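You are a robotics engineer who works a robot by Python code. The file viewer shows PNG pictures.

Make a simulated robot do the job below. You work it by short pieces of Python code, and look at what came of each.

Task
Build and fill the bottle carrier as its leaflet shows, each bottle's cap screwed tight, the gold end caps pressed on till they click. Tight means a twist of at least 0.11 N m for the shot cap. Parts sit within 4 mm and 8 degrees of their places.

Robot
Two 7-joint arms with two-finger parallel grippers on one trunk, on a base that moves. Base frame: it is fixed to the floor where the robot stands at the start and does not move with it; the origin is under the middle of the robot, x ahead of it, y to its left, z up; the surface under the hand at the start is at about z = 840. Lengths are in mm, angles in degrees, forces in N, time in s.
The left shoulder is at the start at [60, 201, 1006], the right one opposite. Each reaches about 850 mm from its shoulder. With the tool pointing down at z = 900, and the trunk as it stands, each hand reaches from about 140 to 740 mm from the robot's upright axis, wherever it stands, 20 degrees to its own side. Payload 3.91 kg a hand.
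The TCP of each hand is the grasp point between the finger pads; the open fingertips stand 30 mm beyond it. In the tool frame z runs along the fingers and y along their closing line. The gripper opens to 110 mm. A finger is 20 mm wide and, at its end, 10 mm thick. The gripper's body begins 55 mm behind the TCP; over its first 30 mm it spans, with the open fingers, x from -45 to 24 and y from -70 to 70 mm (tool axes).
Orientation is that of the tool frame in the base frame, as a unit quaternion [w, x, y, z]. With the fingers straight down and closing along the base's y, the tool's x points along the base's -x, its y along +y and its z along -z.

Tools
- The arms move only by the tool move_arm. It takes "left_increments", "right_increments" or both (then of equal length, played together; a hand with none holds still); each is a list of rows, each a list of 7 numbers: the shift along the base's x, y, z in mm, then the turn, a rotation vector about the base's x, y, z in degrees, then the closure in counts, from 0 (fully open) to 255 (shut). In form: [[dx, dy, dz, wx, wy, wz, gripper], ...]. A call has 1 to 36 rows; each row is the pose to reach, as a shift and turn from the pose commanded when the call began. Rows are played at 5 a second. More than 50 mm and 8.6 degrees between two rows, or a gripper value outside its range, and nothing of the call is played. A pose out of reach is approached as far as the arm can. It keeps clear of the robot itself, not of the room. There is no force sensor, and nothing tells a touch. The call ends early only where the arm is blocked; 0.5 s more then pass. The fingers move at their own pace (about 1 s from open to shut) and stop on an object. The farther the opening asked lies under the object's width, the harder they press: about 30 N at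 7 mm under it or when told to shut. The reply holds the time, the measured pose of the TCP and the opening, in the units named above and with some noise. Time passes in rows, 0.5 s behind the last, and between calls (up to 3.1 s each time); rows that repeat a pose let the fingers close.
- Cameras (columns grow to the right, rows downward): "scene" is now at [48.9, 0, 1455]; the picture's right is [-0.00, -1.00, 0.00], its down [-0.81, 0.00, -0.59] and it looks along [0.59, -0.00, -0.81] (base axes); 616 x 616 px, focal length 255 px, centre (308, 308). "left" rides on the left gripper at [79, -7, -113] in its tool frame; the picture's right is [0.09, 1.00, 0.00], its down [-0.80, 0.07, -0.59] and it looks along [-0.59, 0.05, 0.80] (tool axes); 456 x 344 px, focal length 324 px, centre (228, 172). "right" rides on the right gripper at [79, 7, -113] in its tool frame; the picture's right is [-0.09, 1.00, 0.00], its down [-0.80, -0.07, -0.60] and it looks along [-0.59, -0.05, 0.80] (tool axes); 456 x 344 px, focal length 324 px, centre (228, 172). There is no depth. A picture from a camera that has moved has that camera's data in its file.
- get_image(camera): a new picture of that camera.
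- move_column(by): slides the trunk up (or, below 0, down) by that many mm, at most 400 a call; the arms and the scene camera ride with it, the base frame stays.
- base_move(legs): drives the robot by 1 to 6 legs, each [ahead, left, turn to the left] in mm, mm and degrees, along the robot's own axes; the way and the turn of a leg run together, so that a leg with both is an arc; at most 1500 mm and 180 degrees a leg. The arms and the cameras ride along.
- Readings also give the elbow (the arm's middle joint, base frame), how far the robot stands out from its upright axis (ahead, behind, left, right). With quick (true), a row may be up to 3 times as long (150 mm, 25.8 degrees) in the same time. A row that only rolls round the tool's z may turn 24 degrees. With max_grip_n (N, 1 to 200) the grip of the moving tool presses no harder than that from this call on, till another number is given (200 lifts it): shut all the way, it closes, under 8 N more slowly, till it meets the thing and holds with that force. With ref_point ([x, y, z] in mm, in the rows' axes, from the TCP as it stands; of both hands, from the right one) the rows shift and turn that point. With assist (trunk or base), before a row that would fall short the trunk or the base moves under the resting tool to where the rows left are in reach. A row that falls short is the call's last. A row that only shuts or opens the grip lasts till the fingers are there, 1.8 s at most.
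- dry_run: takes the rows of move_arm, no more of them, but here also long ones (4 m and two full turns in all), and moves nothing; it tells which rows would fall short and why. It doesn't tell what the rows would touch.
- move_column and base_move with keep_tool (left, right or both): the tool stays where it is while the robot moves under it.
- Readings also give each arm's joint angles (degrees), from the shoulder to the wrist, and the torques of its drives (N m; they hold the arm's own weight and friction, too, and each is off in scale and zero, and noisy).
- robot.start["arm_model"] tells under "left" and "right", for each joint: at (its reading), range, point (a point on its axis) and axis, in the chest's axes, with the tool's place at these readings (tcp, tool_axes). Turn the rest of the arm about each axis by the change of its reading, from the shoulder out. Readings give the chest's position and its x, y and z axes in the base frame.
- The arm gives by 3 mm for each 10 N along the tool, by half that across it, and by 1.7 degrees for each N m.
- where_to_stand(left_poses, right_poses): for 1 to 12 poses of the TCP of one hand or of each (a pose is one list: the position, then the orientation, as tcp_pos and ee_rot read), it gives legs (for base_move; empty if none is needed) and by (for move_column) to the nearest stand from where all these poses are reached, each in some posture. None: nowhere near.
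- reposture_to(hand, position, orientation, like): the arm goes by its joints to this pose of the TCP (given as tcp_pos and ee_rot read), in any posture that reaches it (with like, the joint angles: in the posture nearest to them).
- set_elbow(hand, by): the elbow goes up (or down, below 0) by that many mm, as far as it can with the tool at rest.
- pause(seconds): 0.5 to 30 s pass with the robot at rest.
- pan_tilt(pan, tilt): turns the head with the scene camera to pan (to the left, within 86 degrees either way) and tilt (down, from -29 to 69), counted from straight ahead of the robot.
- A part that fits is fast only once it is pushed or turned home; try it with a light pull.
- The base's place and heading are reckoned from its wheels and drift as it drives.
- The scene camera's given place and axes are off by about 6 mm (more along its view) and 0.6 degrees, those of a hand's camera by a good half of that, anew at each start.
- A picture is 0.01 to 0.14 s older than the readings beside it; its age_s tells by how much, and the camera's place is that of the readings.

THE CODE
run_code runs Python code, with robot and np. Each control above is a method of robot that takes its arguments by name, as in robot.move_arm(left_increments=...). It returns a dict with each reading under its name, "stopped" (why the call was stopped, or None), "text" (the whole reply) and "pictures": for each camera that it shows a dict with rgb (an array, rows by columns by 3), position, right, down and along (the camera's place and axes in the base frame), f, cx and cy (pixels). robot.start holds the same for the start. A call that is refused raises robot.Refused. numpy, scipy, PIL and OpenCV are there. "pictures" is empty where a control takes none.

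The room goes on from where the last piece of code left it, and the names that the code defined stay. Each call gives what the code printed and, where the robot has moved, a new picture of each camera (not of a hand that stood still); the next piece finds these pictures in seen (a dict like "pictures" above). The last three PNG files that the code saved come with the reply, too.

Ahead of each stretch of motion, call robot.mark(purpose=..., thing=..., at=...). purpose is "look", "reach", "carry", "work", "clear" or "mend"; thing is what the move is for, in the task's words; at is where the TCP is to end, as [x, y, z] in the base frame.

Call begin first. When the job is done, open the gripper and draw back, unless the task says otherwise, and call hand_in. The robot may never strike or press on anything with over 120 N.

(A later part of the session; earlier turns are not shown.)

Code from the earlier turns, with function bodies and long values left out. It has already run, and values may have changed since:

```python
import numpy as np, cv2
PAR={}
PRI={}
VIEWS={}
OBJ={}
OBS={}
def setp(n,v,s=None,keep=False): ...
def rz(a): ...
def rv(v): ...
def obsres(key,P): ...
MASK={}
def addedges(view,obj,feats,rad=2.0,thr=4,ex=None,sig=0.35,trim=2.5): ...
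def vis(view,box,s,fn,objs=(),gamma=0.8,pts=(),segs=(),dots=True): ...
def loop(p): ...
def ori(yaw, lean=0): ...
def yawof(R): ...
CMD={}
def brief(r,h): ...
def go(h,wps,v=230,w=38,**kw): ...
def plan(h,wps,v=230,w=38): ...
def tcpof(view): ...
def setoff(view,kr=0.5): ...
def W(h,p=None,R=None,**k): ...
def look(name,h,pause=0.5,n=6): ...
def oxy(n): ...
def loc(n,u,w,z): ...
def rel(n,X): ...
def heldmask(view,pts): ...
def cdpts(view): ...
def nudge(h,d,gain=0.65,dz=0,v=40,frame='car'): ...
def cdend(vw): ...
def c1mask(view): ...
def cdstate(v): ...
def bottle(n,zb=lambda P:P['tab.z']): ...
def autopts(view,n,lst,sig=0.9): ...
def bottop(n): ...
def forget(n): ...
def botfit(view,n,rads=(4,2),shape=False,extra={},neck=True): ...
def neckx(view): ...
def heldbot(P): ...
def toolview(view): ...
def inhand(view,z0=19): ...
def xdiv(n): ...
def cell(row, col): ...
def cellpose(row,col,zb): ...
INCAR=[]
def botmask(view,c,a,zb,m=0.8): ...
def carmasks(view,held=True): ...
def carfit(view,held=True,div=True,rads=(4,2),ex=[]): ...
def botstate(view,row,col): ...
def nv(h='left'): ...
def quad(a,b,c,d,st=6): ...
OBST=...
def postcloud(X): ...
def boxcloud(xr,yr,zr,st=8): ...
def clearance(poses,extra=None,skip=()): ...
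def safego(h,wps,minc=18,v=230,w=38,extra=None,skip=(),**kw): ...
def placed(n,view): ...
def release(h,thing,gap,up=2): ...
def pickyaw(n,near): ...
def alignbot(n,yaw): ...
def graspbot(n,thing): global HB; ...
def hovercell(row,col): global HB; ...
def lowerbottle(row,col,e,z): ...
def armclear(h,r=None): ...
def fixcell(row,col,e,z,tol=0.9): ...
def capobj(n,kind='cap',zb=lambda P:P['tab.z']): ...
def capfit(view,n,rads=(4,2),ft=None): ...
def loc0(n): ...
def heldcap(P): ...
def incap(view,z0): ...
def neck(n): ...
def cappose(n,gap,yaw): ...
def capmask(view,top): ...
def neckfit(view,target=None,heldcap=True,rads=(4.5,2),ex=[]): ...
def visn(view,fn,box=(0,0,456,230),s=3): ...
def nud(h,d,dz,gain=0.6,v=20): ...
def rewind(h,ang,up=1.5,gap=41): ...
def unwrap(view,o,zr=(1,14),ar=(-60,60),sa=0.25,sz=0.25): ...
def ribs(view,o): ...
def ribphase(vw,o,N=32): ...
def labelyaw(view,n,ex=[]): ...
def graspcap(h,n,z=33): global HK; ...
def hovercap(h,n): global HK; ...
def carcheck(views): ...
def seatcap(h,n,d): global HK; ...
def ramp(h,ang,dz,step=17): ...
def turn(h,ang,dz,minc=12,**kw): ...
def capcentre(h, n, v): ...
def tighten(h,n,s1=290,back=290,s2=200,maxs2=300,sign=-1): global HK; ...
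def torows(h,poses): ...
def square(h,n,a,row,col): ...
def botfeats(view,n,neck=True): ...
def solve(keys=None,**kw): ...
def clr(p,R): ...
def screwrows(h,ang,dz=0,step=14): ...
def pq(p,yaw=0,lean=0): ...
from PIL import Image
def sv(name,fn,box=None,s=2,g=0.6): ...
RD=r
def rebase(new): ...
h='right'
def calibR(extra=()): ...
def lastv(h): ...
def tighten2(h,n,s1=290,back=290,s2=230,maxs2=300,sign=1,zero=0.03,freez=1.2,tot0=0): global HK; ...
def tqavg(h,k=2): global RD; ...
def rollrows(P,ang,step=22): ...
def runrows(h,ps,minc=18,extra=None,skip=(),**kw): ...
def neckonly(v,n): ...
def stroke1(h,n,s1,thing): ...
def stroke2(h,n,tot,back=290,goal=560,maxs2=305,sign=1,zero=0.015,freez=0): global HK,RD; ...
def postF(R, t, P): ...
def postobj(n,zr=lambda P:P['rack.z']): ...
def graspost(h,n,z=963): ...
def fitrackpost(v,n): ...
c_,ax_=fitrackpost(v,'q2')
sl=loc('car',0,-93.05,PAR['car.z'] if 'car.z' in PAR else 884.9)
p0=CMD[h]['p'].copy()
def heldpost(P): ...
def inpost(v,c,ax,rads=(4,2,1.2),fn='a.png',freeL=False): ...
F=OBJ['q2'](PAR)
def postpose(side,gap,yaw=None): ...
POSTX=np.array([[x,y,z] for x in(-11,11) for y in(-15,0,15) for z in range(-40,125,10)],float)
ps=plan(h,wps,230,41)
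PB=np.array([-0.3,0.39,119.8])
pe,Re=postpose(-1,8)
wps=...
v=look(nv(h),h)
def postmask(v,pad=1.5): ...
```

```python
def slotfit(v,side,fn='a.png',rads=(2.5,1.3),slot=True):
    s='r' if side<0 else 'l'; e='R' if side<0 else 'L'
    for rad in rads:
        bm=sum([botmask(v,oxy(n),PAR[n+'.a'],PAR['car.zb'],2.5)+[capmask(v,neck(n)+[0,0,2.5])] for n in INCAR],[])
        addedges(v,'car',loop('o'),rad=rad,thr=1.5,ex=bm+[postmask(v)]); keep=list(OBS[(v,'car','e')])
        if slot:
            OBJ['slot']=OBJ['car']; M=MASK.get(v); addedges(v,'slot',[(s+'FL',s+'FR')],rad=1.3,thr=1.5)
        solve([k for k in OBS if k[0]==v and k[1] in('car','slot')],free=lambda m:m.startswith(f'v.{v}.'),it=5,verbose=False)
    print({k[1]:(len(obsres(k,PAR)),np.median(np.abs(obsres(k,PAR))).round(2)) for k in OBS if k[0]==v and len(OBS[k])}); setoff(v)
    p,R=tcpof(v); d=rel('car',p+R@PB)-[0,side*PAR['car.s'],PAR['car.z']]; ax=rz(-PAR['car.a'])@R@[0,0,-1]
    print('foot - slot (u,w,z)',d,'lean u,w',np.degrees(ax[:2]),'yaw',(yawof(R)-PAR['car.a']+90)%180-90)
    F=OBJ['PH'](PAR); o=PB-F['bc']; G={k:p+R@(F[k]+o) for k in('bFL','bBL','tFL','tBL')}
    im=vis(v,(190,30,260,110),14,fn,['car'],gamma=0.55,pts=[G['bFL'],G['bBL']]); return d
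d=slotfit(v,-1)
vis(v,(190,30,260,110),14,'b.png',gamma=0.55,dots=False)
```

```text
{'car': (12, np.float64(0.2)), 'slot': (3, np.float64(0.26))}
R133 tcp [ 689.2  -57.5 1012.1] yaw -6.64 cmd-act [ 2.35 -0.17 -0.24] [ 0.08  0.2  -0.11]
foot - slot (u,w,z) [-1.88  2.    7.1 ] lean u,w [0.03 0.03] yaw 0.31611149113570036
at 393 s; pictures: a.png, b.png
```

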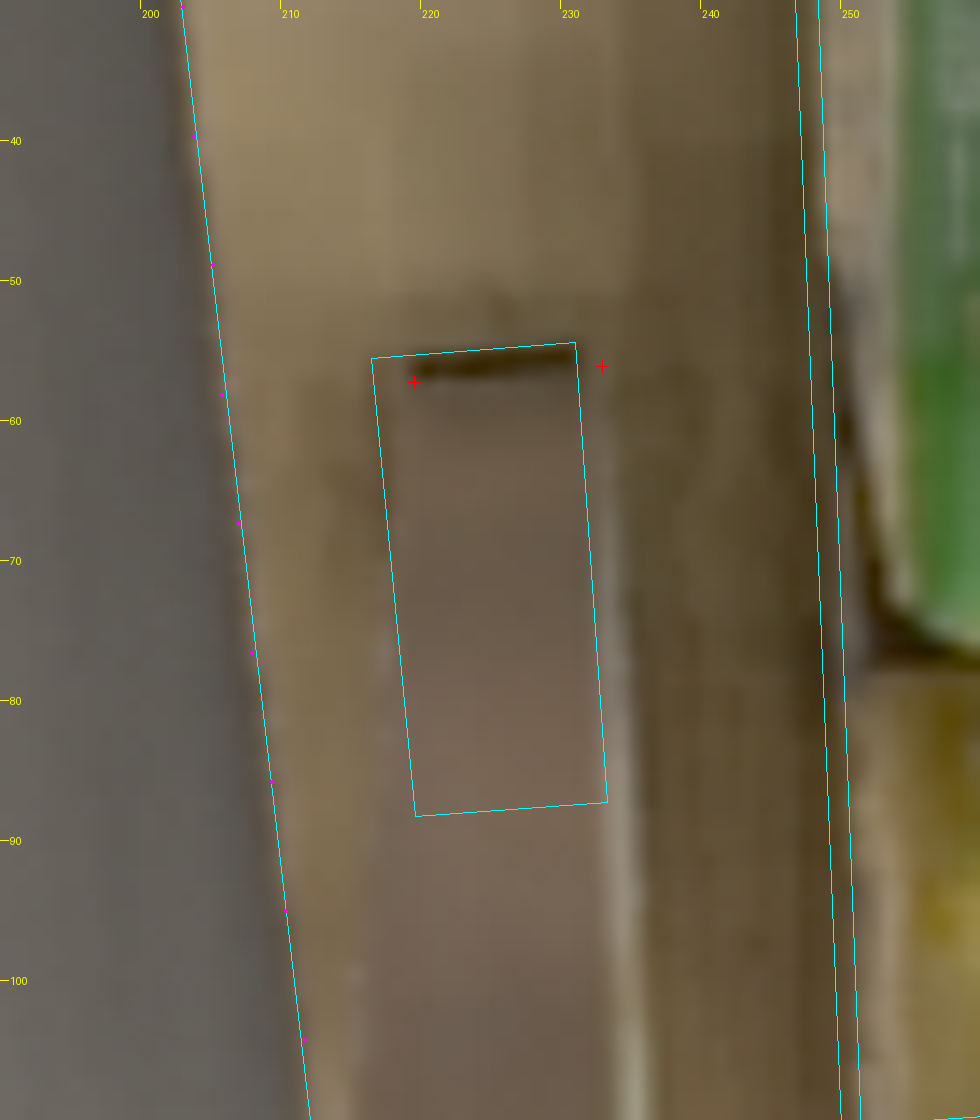

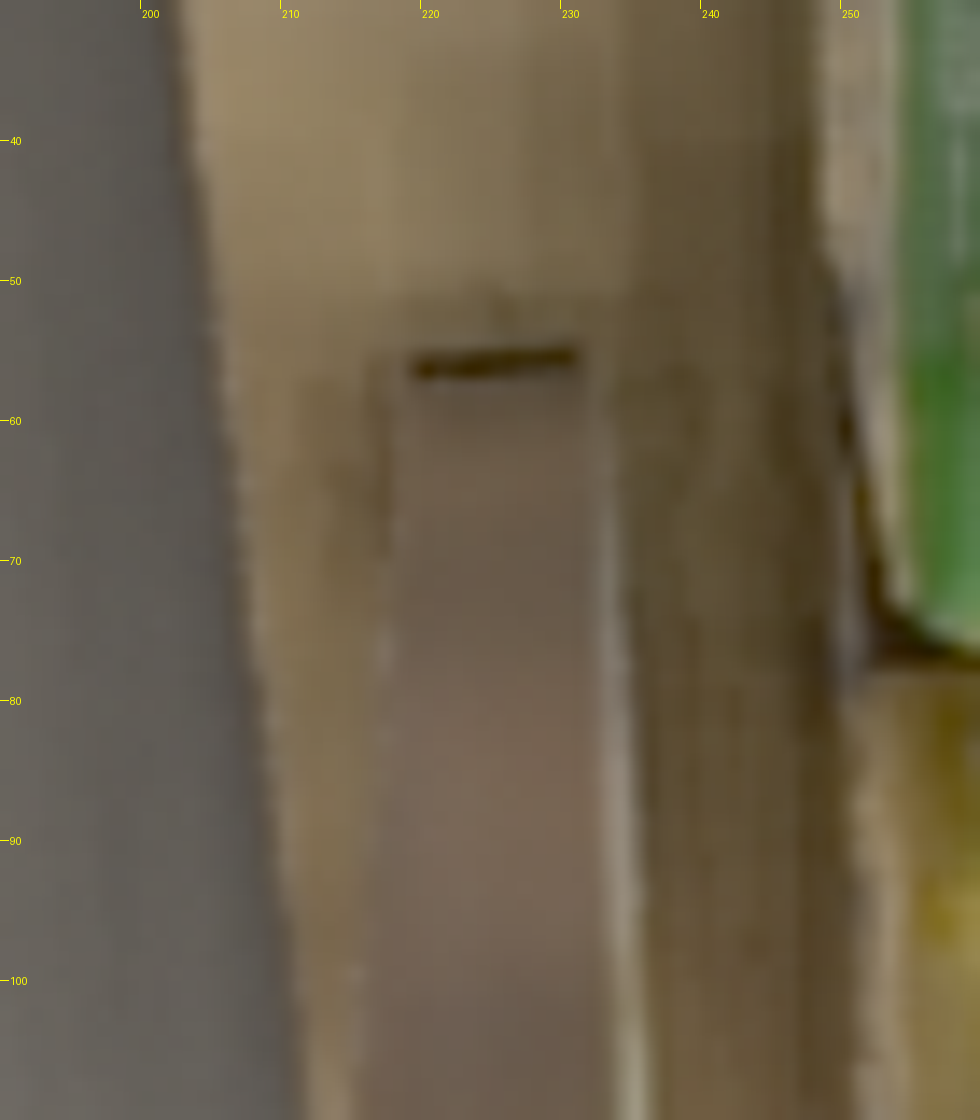

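```python
def cw(d): return rz(PAR['car.a'])@np.array([d[0],d[1],0])
go(h,nud(h,-cw(d),-4,gain=0.9,v=12),quiet=True)
v=look(nv(h),h); d=slotfit(v,-1)
```

```text
{'car': (10, np.float64(0.19)), 'slot': (3, np.float64(0.09))}
R134 tcp [ 691.4  -61.3 1008.3] yaw -6.7 cmd-act [ 1.53  1.56 -0.5 ] [-0.    0.09 -0.04]
foot - slot (u,w,z) [ 0.59 -1.28  3.35] lean u,w [ 0.15 -0.03] yaw 0.2510442834129947
at 394 s; pictures: scene, right, a.png
```

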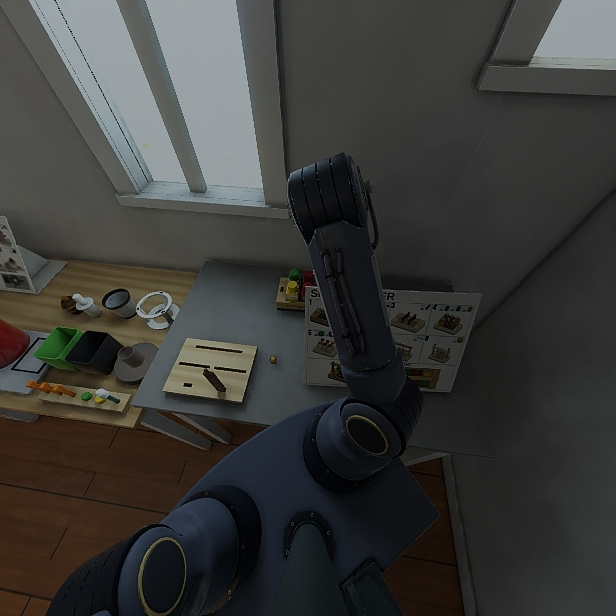

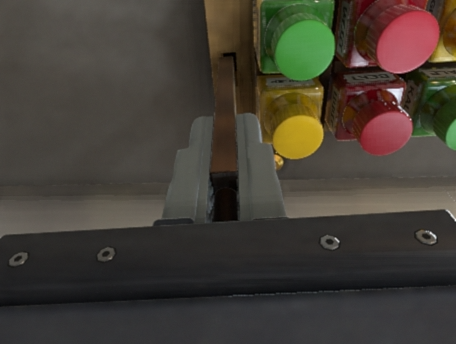

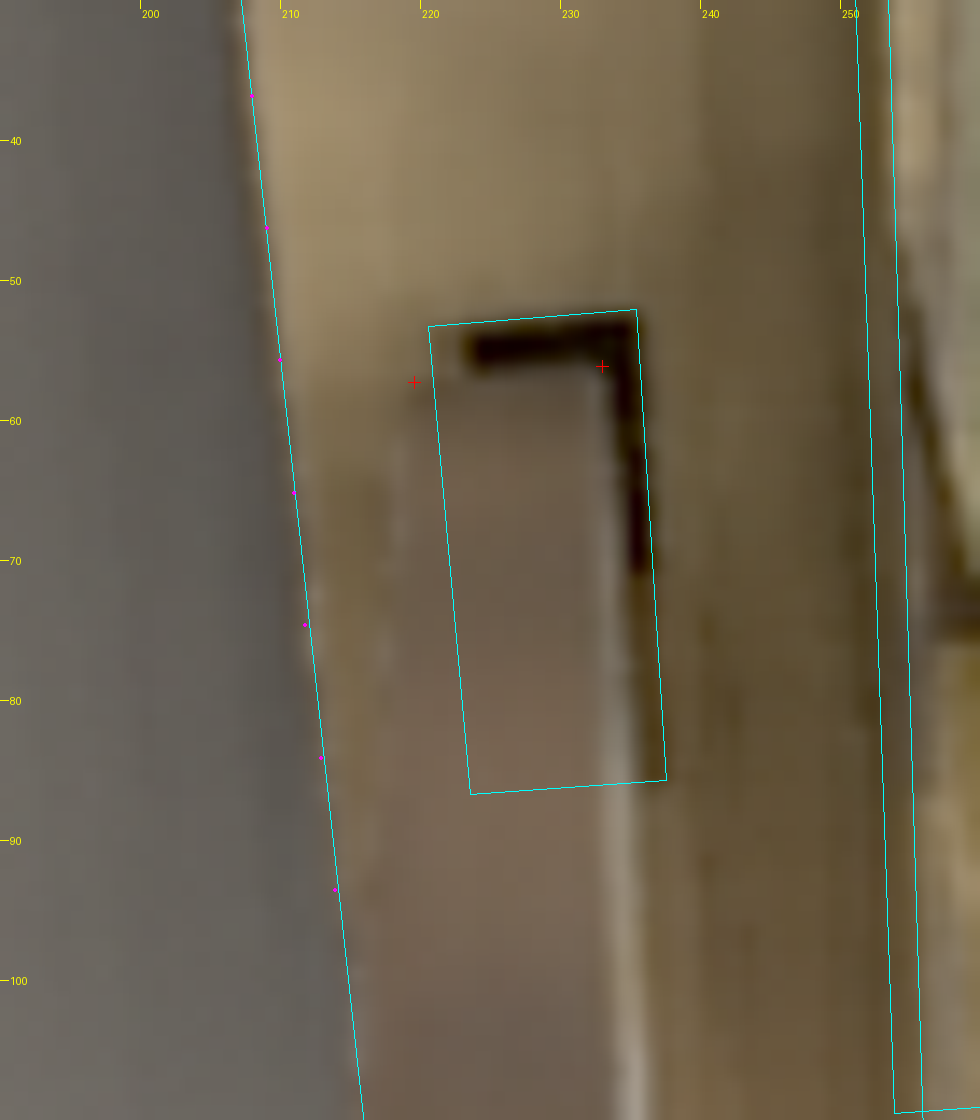

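```python
go(h,nud(h,-cw(d),-1.5,gain=0.45,v=8),quiet=True)
v=look(nv(h),h); d=slotfit(v,-1)
```

```text
{'car': (10, np.float64(0.2)), 'slot': (3, np.float64(0.07))}
R135 tcp [ 692.1  -60.3 1008.5] yaw -6.69 cmd-act [ 0.64  1.22 -2.19] [ 0.02  0.14 -0.05]
foot - slot (u,w,z) [ 1.28 -0.28  3.54] lean u,w [ 0.1  -0.02] yaw 0.2657754781362627
at 395 s; pictures: scene, a.png
```

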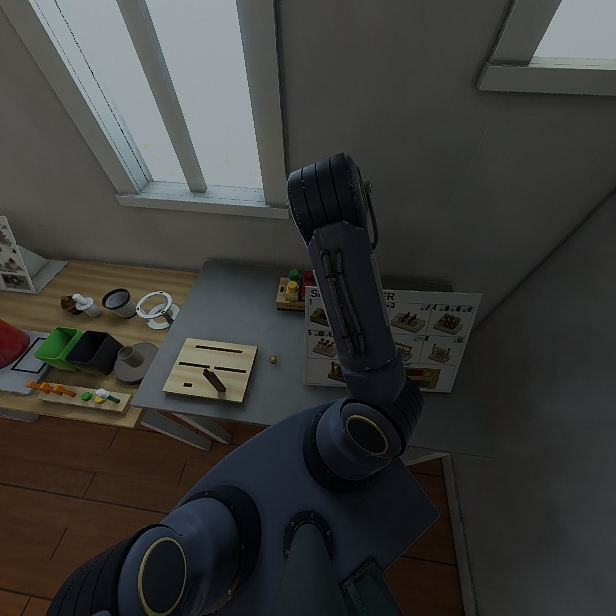

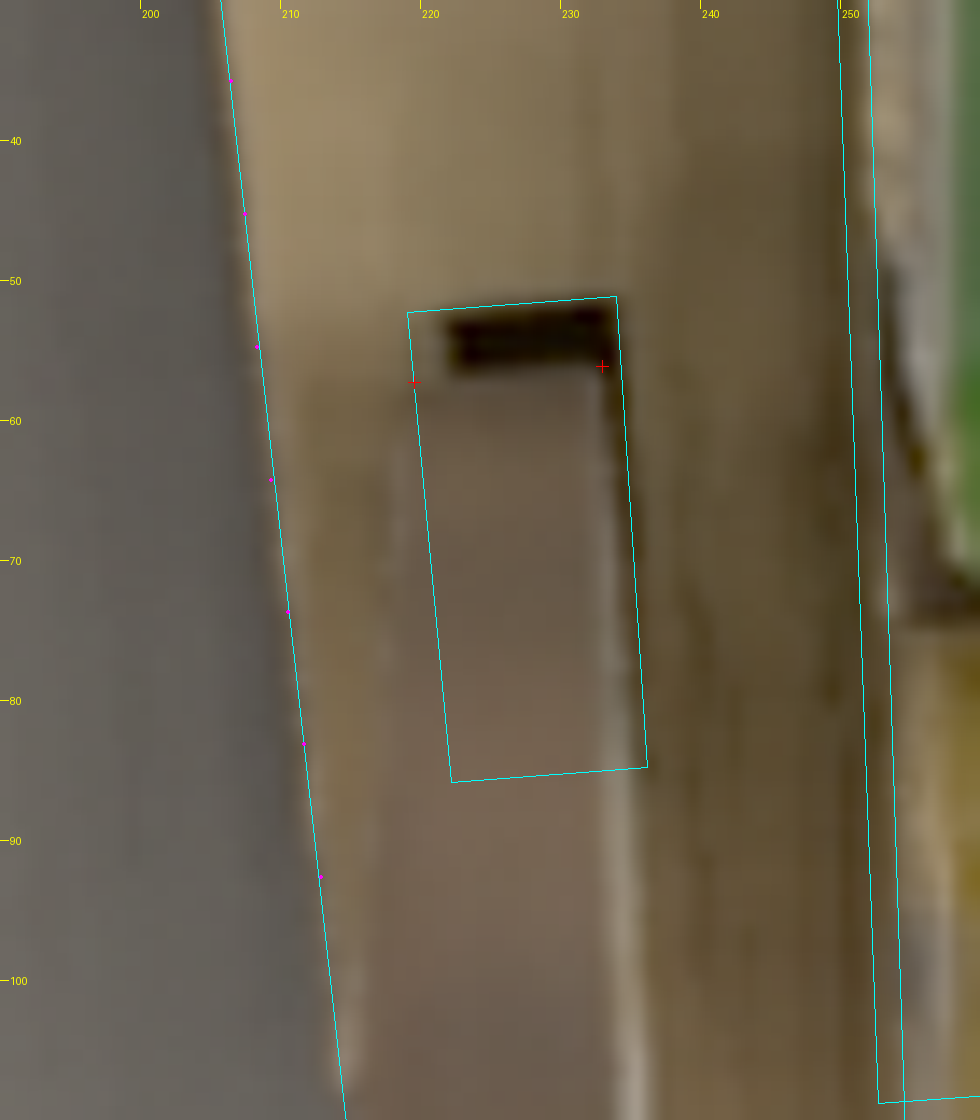

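```python
go(h,nud(h,-cw([0.4,0]),-6.5,gain=1,v=12),quiet=True)
v=look(nv(h),h,pause=0); print(brief(RD,h)); d=slotfit(v,-1,slot=False)
```

```text
t=396.5 right p=[693.1, -60.5, 1007.3] err=[0.7, -1.4, 7.5] rerr=[-0.0, -0.2, -0.1] gap=9.3 elbow=[441.2, 19.2, 1386.1]
   q=[-16.4, 43.1, -63.5, 90.1, 26.1, 56.4, -11.0] tq=[-2.93, -6.74, -0.69, -2.46, 0.12, -0.18, 0.02] stopped=None
{'car': (10, np.float64(0.23))}
R136 tcp [ 692.3  -60.6 1005.2] yaw -6.76 cmd-act [ 0.04  1.5  -5.37] [-0.    0.37  0.02]
foot - slot (u,w,z) [ 1.97 -0.4   0.22] lean u,w [-0.13 -0.07] yaw 0.19580799058752518
at 397 s; pictures: scene, a.png
```

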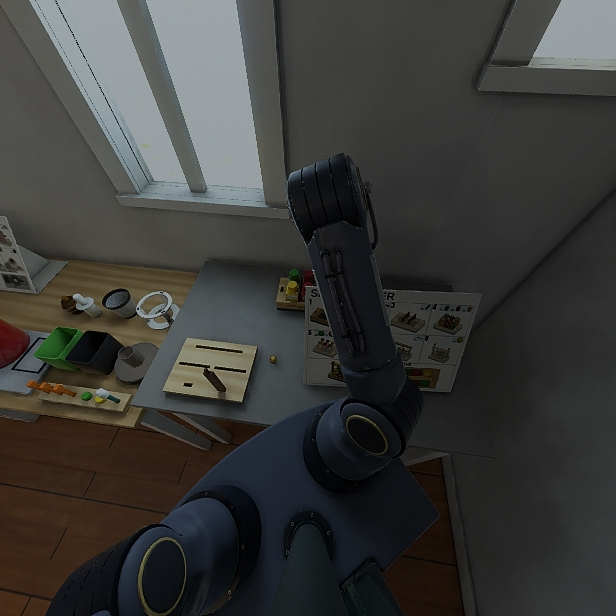

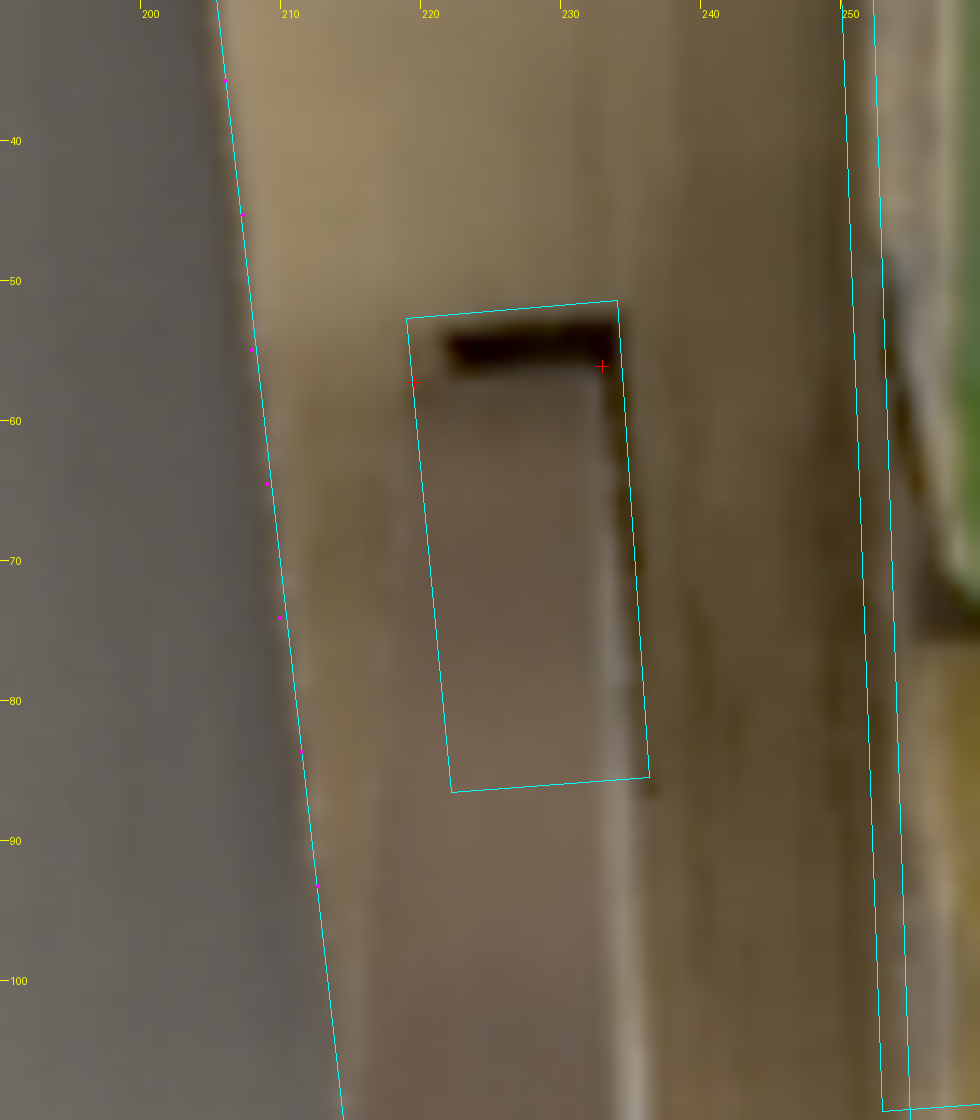

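```python
robot.mark(purpose="carry",thing="post",at=[float(sl[0]),float(sl[1]),972])
p=CMD[h]['p'].copy()
go(h,[dict(p=p+[0,0,4.5],v=25),dict(p=p+[0,0,5.0]+cw([-1.6,0.2]),v=8)],quiet=True)
v=look(nv(h),h,pause=0); print(brief(RD,h)); d=slotfit(v,-1)
```

```text
t=397.5 right p=[690.6, -59.7, 1006.5] err=[-0.2, -1.0, 1.7] rerr=[-0.0, -0.2, -0.0] gap=9.3 elbow=[441.7, 19.6, 1386.5]
   q=[-16.9, 42.8, -63.7, 90.7, 25.8, 56.4, -10.8] tq=[-4.59, -9.57, -2.56, -4.85, -0.02, 0.12, -0.01] stopped=None
{'car': (11, np.float64(0.16))}
R137 tcp [ 690.8  -59.5 1006.7] yaw -6.67 cmd-act [ 0.03  0.84 -1.84] [ 0.03  0.2  -0.07]
foot - slot (u,w,z) [-0.05  0.35  1.69] lean u,w [ 0.04 -0.01] yaw 0.28084173727721407
at 398 s; pictures: scene, a.png
```

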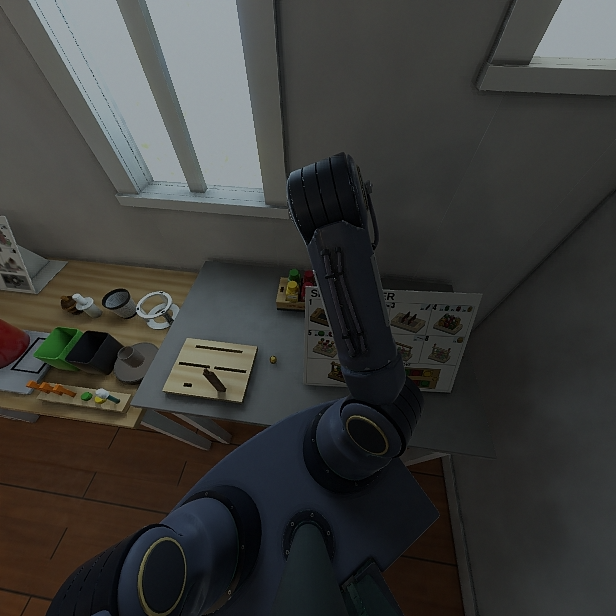

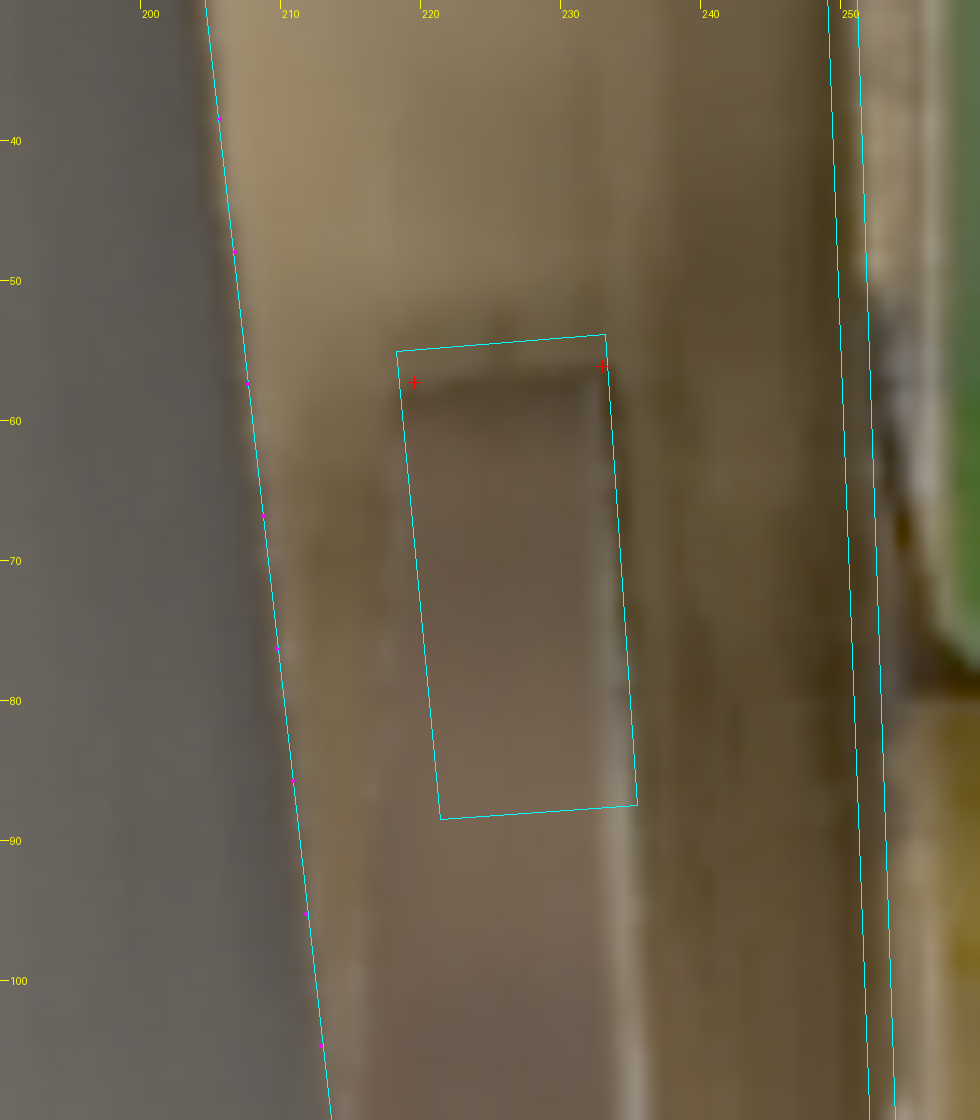

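```python
p=CMD[h]['p'].copy()
go(h,[dict(p=p+[0,0,-1.5]+cw([0.6,-0.1]),v=6),dict(p=p+[0,0,-3]+cw([1.0,-0.1]),v=6),dict(p=p+[0,0,-5.5]+cw([0.8,-0.1]),v=10)],quiet=True)
v=look(nv(h),h,pause=0); print(brief(RD,h)); d=slotfit(v,-1,slot=False)
```

```text
t=399.0 right p=[690.8, -59.5, 1000.4] err=[-0.8, -0.6, 1.1] rerr=[0.2, -0.4, -0.1] gap=9.3 elbow=[444.6, 17.8, 1382.0]
   q=[-16.1, 43.1, -63.0, 91.1, 26.3, 55.4, -11.3] tq=[-4.02, -8.9, -2.9, -4.53, -0.34, 0.32, 0.0] stopped=None
{'car': (11, np.float64(0.1))}
R138 tcp [ 690.5  -60.2 1000.6] yaw -6.73 cmd-act [ 1.13  1.33 -1.22] [-0.24  0.27 -0.01]
foot - slot (u,w,z) [-0.2   0.2  -4.42] lean u,w [ 0.   -0.29] yaw 0.22307913798191237
at 399 s; pictures: scene, right, a.png
```

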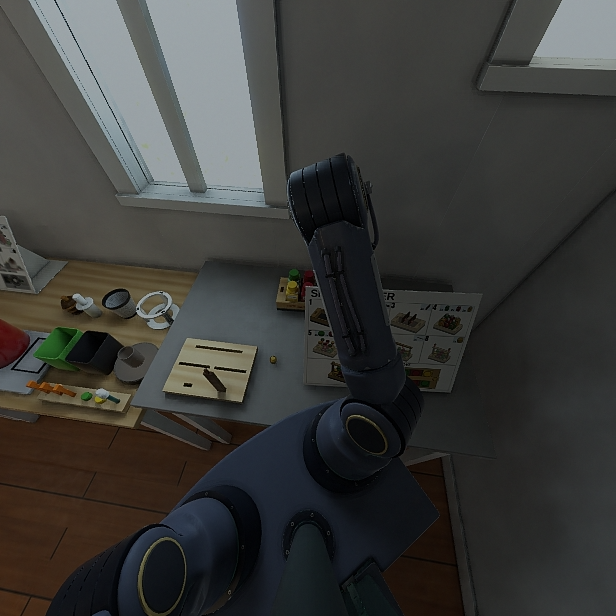

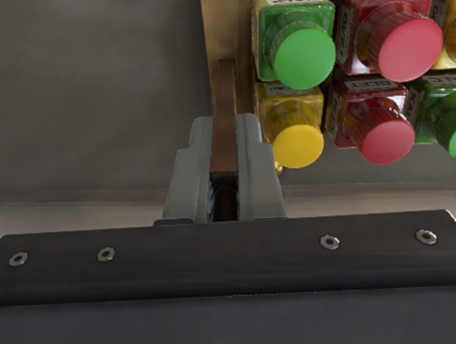

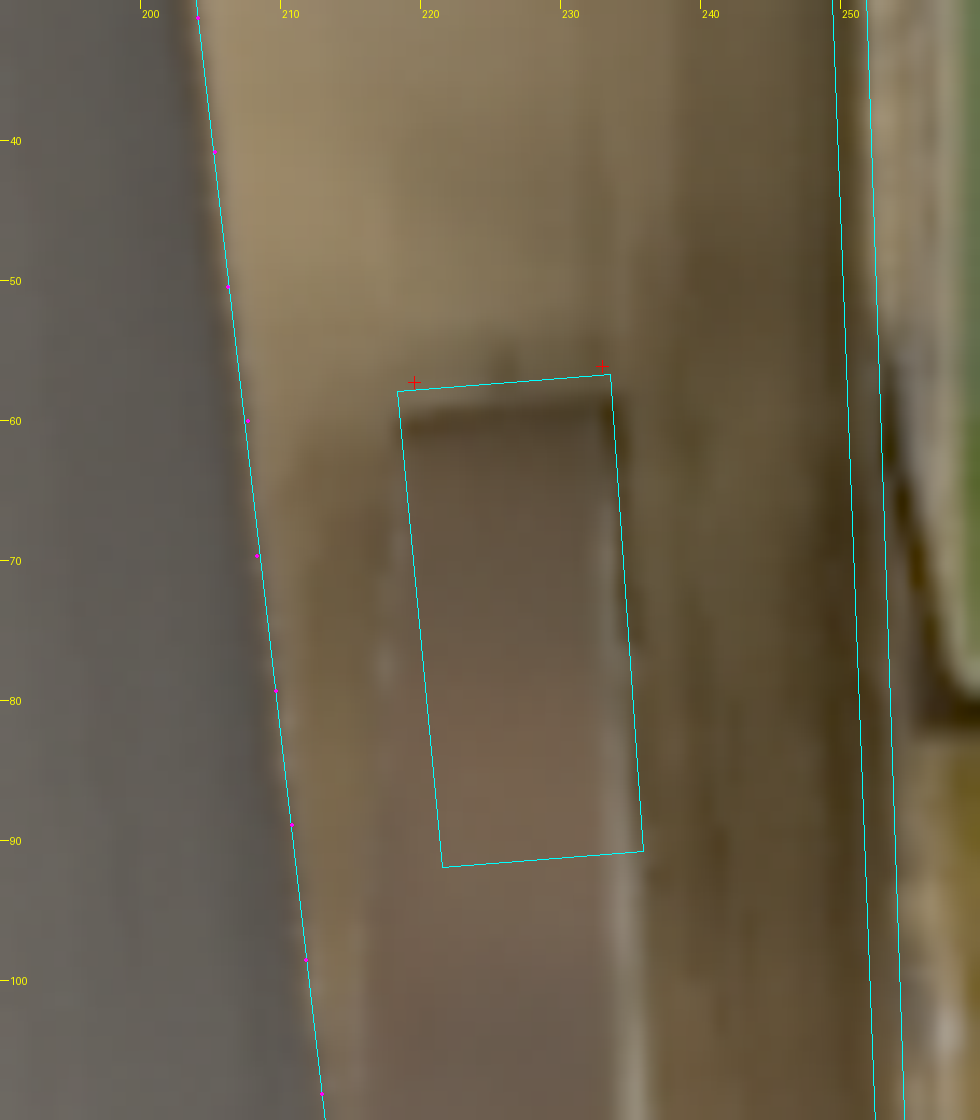

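```python
p=CMD[h]['p'].copy(); pz=p+cw([0.6,0.5])
robot.mark(purpose="work",thing="post",at=[float(sl[0]),float(sl[1]),972])
r=go(h,[dict(p=[pz[0],pz[1],p[2]-8],v=40),dict(p=[pz[0],pz[1],975],v=50),dict(p=[pz[0],pz[1],967],v=20)])
v=look(nv(h),h,pause=0); d=slotfit(v,-1,slot=False)
def shoulder(v):
    n=toolview(v); MASK[n]=[]; z0=PAR['PH.z']; PRI['PH.z']=(z0,10)
    for rad in(6,2):
        addedges(n,'PH',[('tFL','tBL')],rad=rad,thr=1.5); solve([(n,'PH','e')],free=lambda m:m=='PH.z',it=4,verbose=False)
    z=PAR['PH.z']; PAR['PH.z']=z0; print('shoulder z in tool',round(z,2),'was',round(z0,2)); return z
shoulder(v)
```

```text
t=400.6 right p=[692.4, -59.4, 972.6] err=[0.1, -1.0, 5.6] rerr=[-0.0, -0.0, -0.0] gap=9.3 elbow=[460.3, 19.8, 1369.2]
   q=[-12.8, 45.8, -59.9, 91.2, 28.1, 52.3, -12.4] tq=[-2.54, -6.87, -1.15, -3.37, 0.13, -0.56, -0.01] stopped=None
{'car': (11, np.float64(0.2))}
R139 tcp [691.4 -60.  972.3] yaw -6.79 cmd-act [ 0.83  1.54 -5.28] [-0.11  0.08  0.05]
foot - slot (u,w,z) [  0.37   0.23 -32.72] lean u,w [ 0.18 -0.14] yaw 0.1646481526248067
shoulder z in tool -17.94 was -18.25
at 401 s; pictures: scene, right, a.png
```

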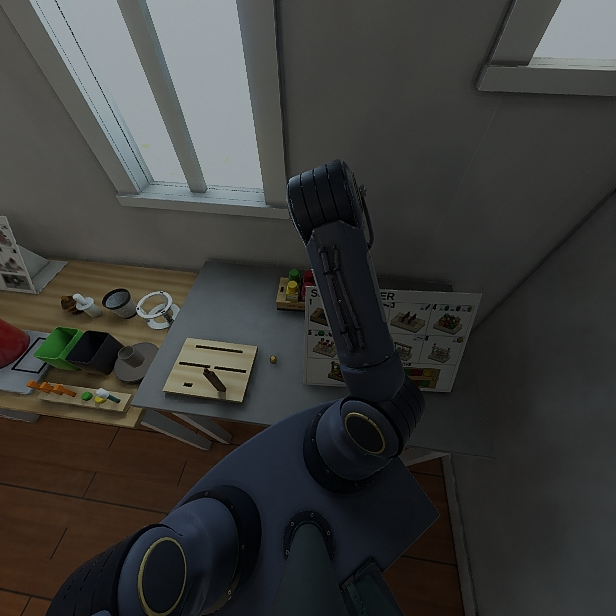

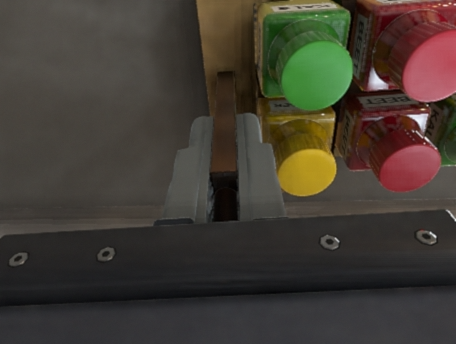

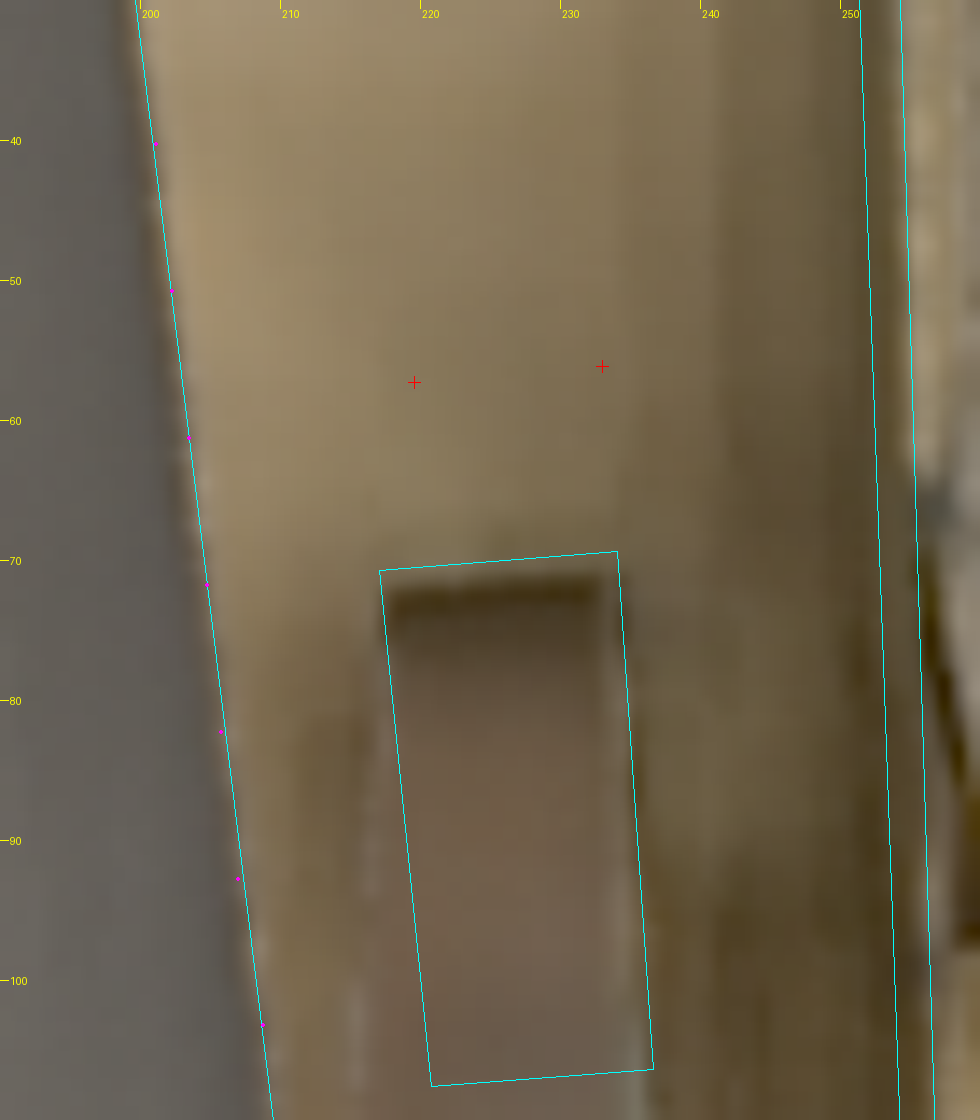

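```python
p=CMD[h]['p'].copy()
r=go(h,[dict(p=[p[0],p[1],963],v=20)]); vA=look(nv(h),h,pause=0); shoulder(vA)
r=go(h,[dict(p=[p[0],p[1],971],v=30),dict(p=[p[0],p[1],974],v=12)]); v=look(nv(h),h,pause=0); shoulder(v)
def side(views,box,s,fn,g=0.6):
    ims=[]
    for w_ in views:
        vis(w_,box,s,'t_.png',gamma=g,dots=False); ims.append(np.asarray(Image.open('t_.png').convert('RGB')))
    Image.fromarray(np.hstack(ims)).save(fn)
import os
side(['R139',vA,v],(195,50,275,130),6,'a.png'); os.remove('t_.png')
```

```text
t=401.4 right p=[692.5, -59.4, 972.5] err=[0.2, -1.0, 9.5] rerr=[-0.0, -0.0, -0.0] gap=9.3 elbow=[461.0, 18.0, 1367.0]
   q=[-12.7, 45.9, -59.8, 91.1, 28.1, 52.3, -12.4] tq=[-1.65, -4.83, -0.5, -1.28, 0.3, -0.88, 0.0] stopped=None
shoulder z in tool -17.98 was -18.25
t=402.7 right p=[692.1, -59.0, 975.2] err=[-0.2, -0.6, 1.2] rerr=[-0.0, -0.1, -0.0] gap=9.3 elbow=[459.2, 21.8, 1369.9]
   q=[-13.8, 46.0, -61.3, 91.6, 29.0, 52.5, -13.1] tq=[-4.13, -10.42, -2.62, -4.85, 0.02, 0.14, -0.04] stopped=None
shoulder z in tool -18.08 was -18.25
at 403 s; pictures: scene, a.png
```

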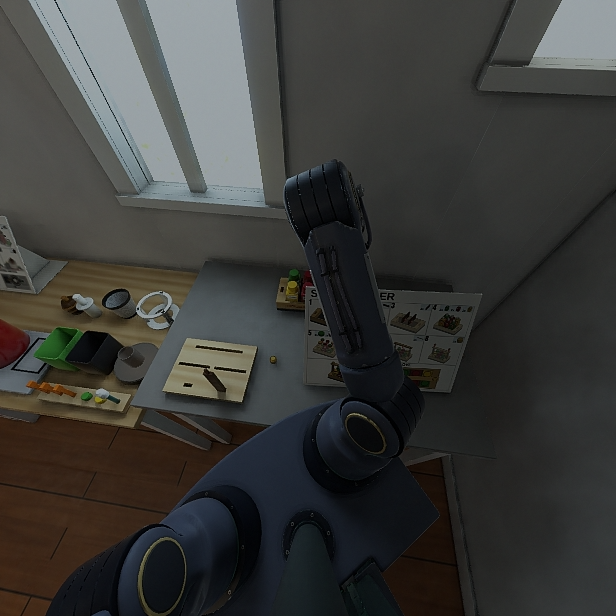

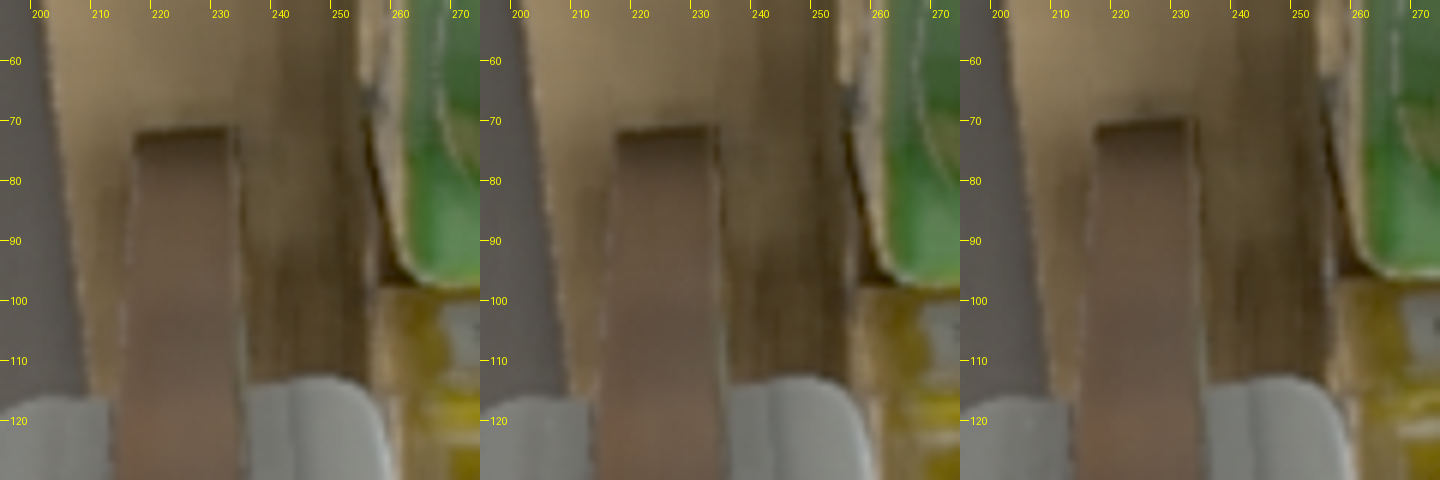

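```python
def slotsegs(s,z):
    F=OBJ['car'](PAR); return [[np.r_[F[a][:2],z],np.r_[F[b][:2],z]] for a,b in loop(s)]
vis('L99',(130,25,195,85),12,'a.png',segs=slotsegs('l',PAR['car.z'])+slotsegs('l',852.5),gamma=0.6,dots=False)
vis('R114',(270,45,330,105),12,'b.png',segs=slotsegs('r',PAR['car.z'])+slotsegs('r',852.5),gamma=0.6,dots=False)
im=Image.fromarray((np.clip(np.asarray(VIEWS['R101']['img'])/255.,0,1)**0.7*255).astype('uint8')).crop((190,0,400,130)).rotate(180); im.resize((1470,910),Image.LANCZOS).save('c.png')
```

```text
at 403 s; pictures: a.png, b.png, c.png
```

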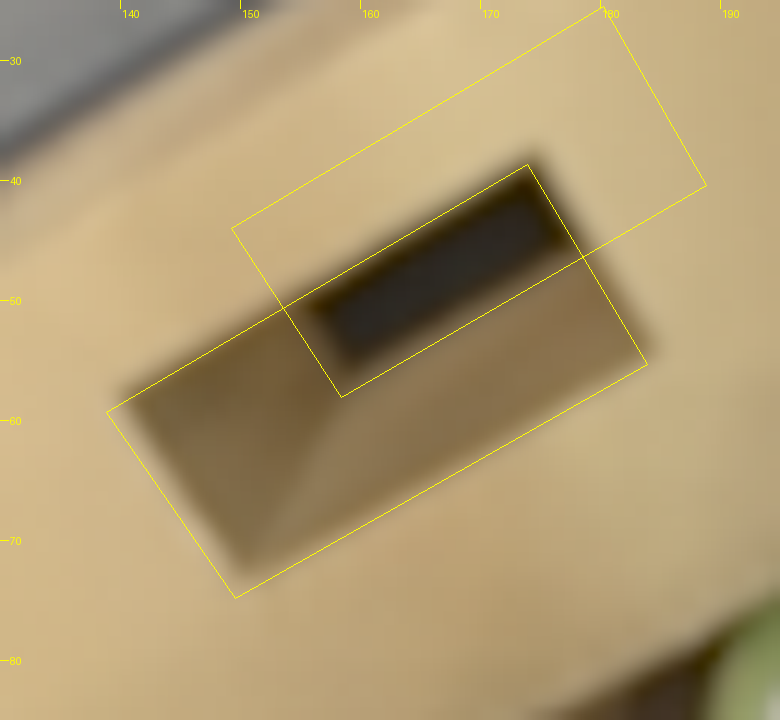

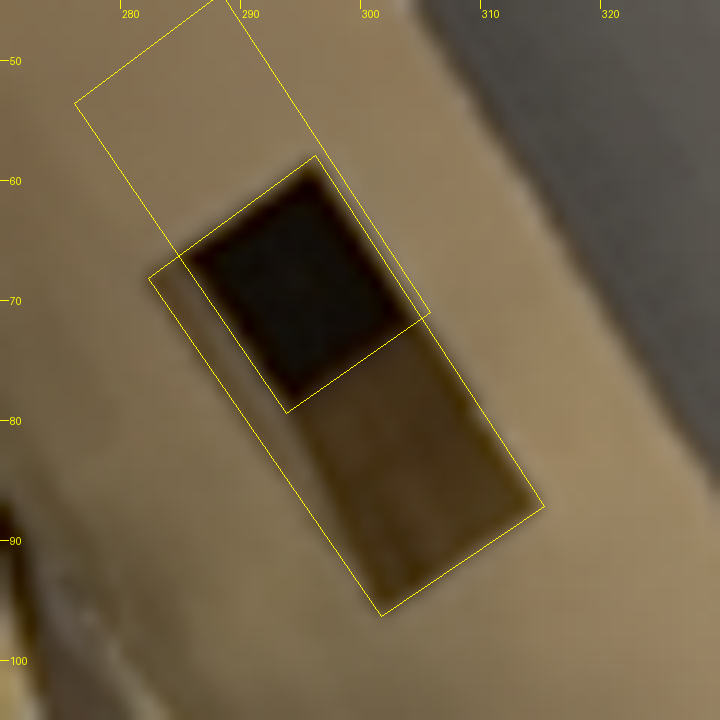

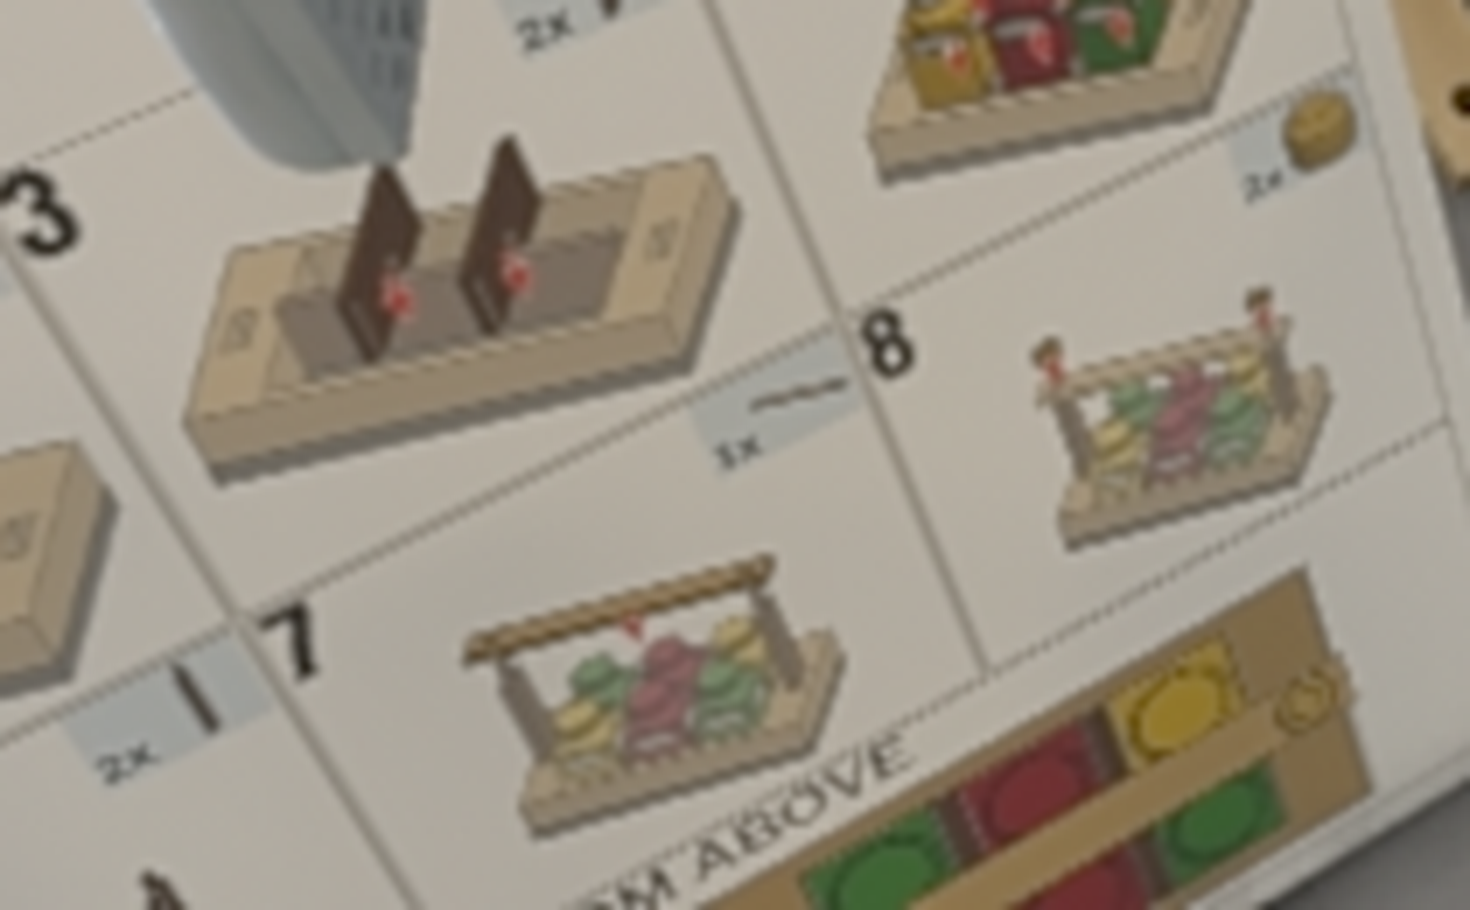

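```python
r=go(h,[dict(p=[p[0],p[1],971],v=25),dict(p=[p[0],p[1],957],v=30)]); vA=look(nv(h),h,pause=0); zs=shoulder(vA)
dz=zs+18.0
r=go(h,[dict(p=[p[0],p[1],971+dz],v=40),dict(p=[p[0],p[1],974+dz],v=12)]); v=look(nv(h),h,pause=0); shoulder(v)
side(['R139',vA,v],(195,50,275,130),6,'a.png'); os.remove('t_.png')
```

```text
t=403.9 right p=[692.1, -58.2, 972.1] err=[-0.2, 0.2, 15.1] rerr=[-0.1, -0.4, -0.0] gap=9.1 elbow=[463.8, 22.2, 1367.3]
   q=[-13.0, 46.6, -60.6, 91.2, 29.4, 52.0, -13.2] tq=[-1.34, -3.09, 0.91, 1.55, 0.23, -0.55, -0.03] stopped=None
shoulder z in tool -19.14 was -18.25
t=405.2 right p=[692.0, -60.4, 974.6] err=[-0.3, -2.0, 1.7] rerr=[0.1, -0.1, -0.1] gap=9.2 elbow=[456.7, 22.0, 1371.1]
   q=[-13.5, 45.9, -60.9, 91.5, 28.7, 52.4, -12.9] tq=[-4.31, -10.51, -3.01, -4.13, -0.13, 0.01, -0.06] stopped=None
shoulder z in tool -19.14 was -18.25
at 405 s; pictures: scene, a.png
```

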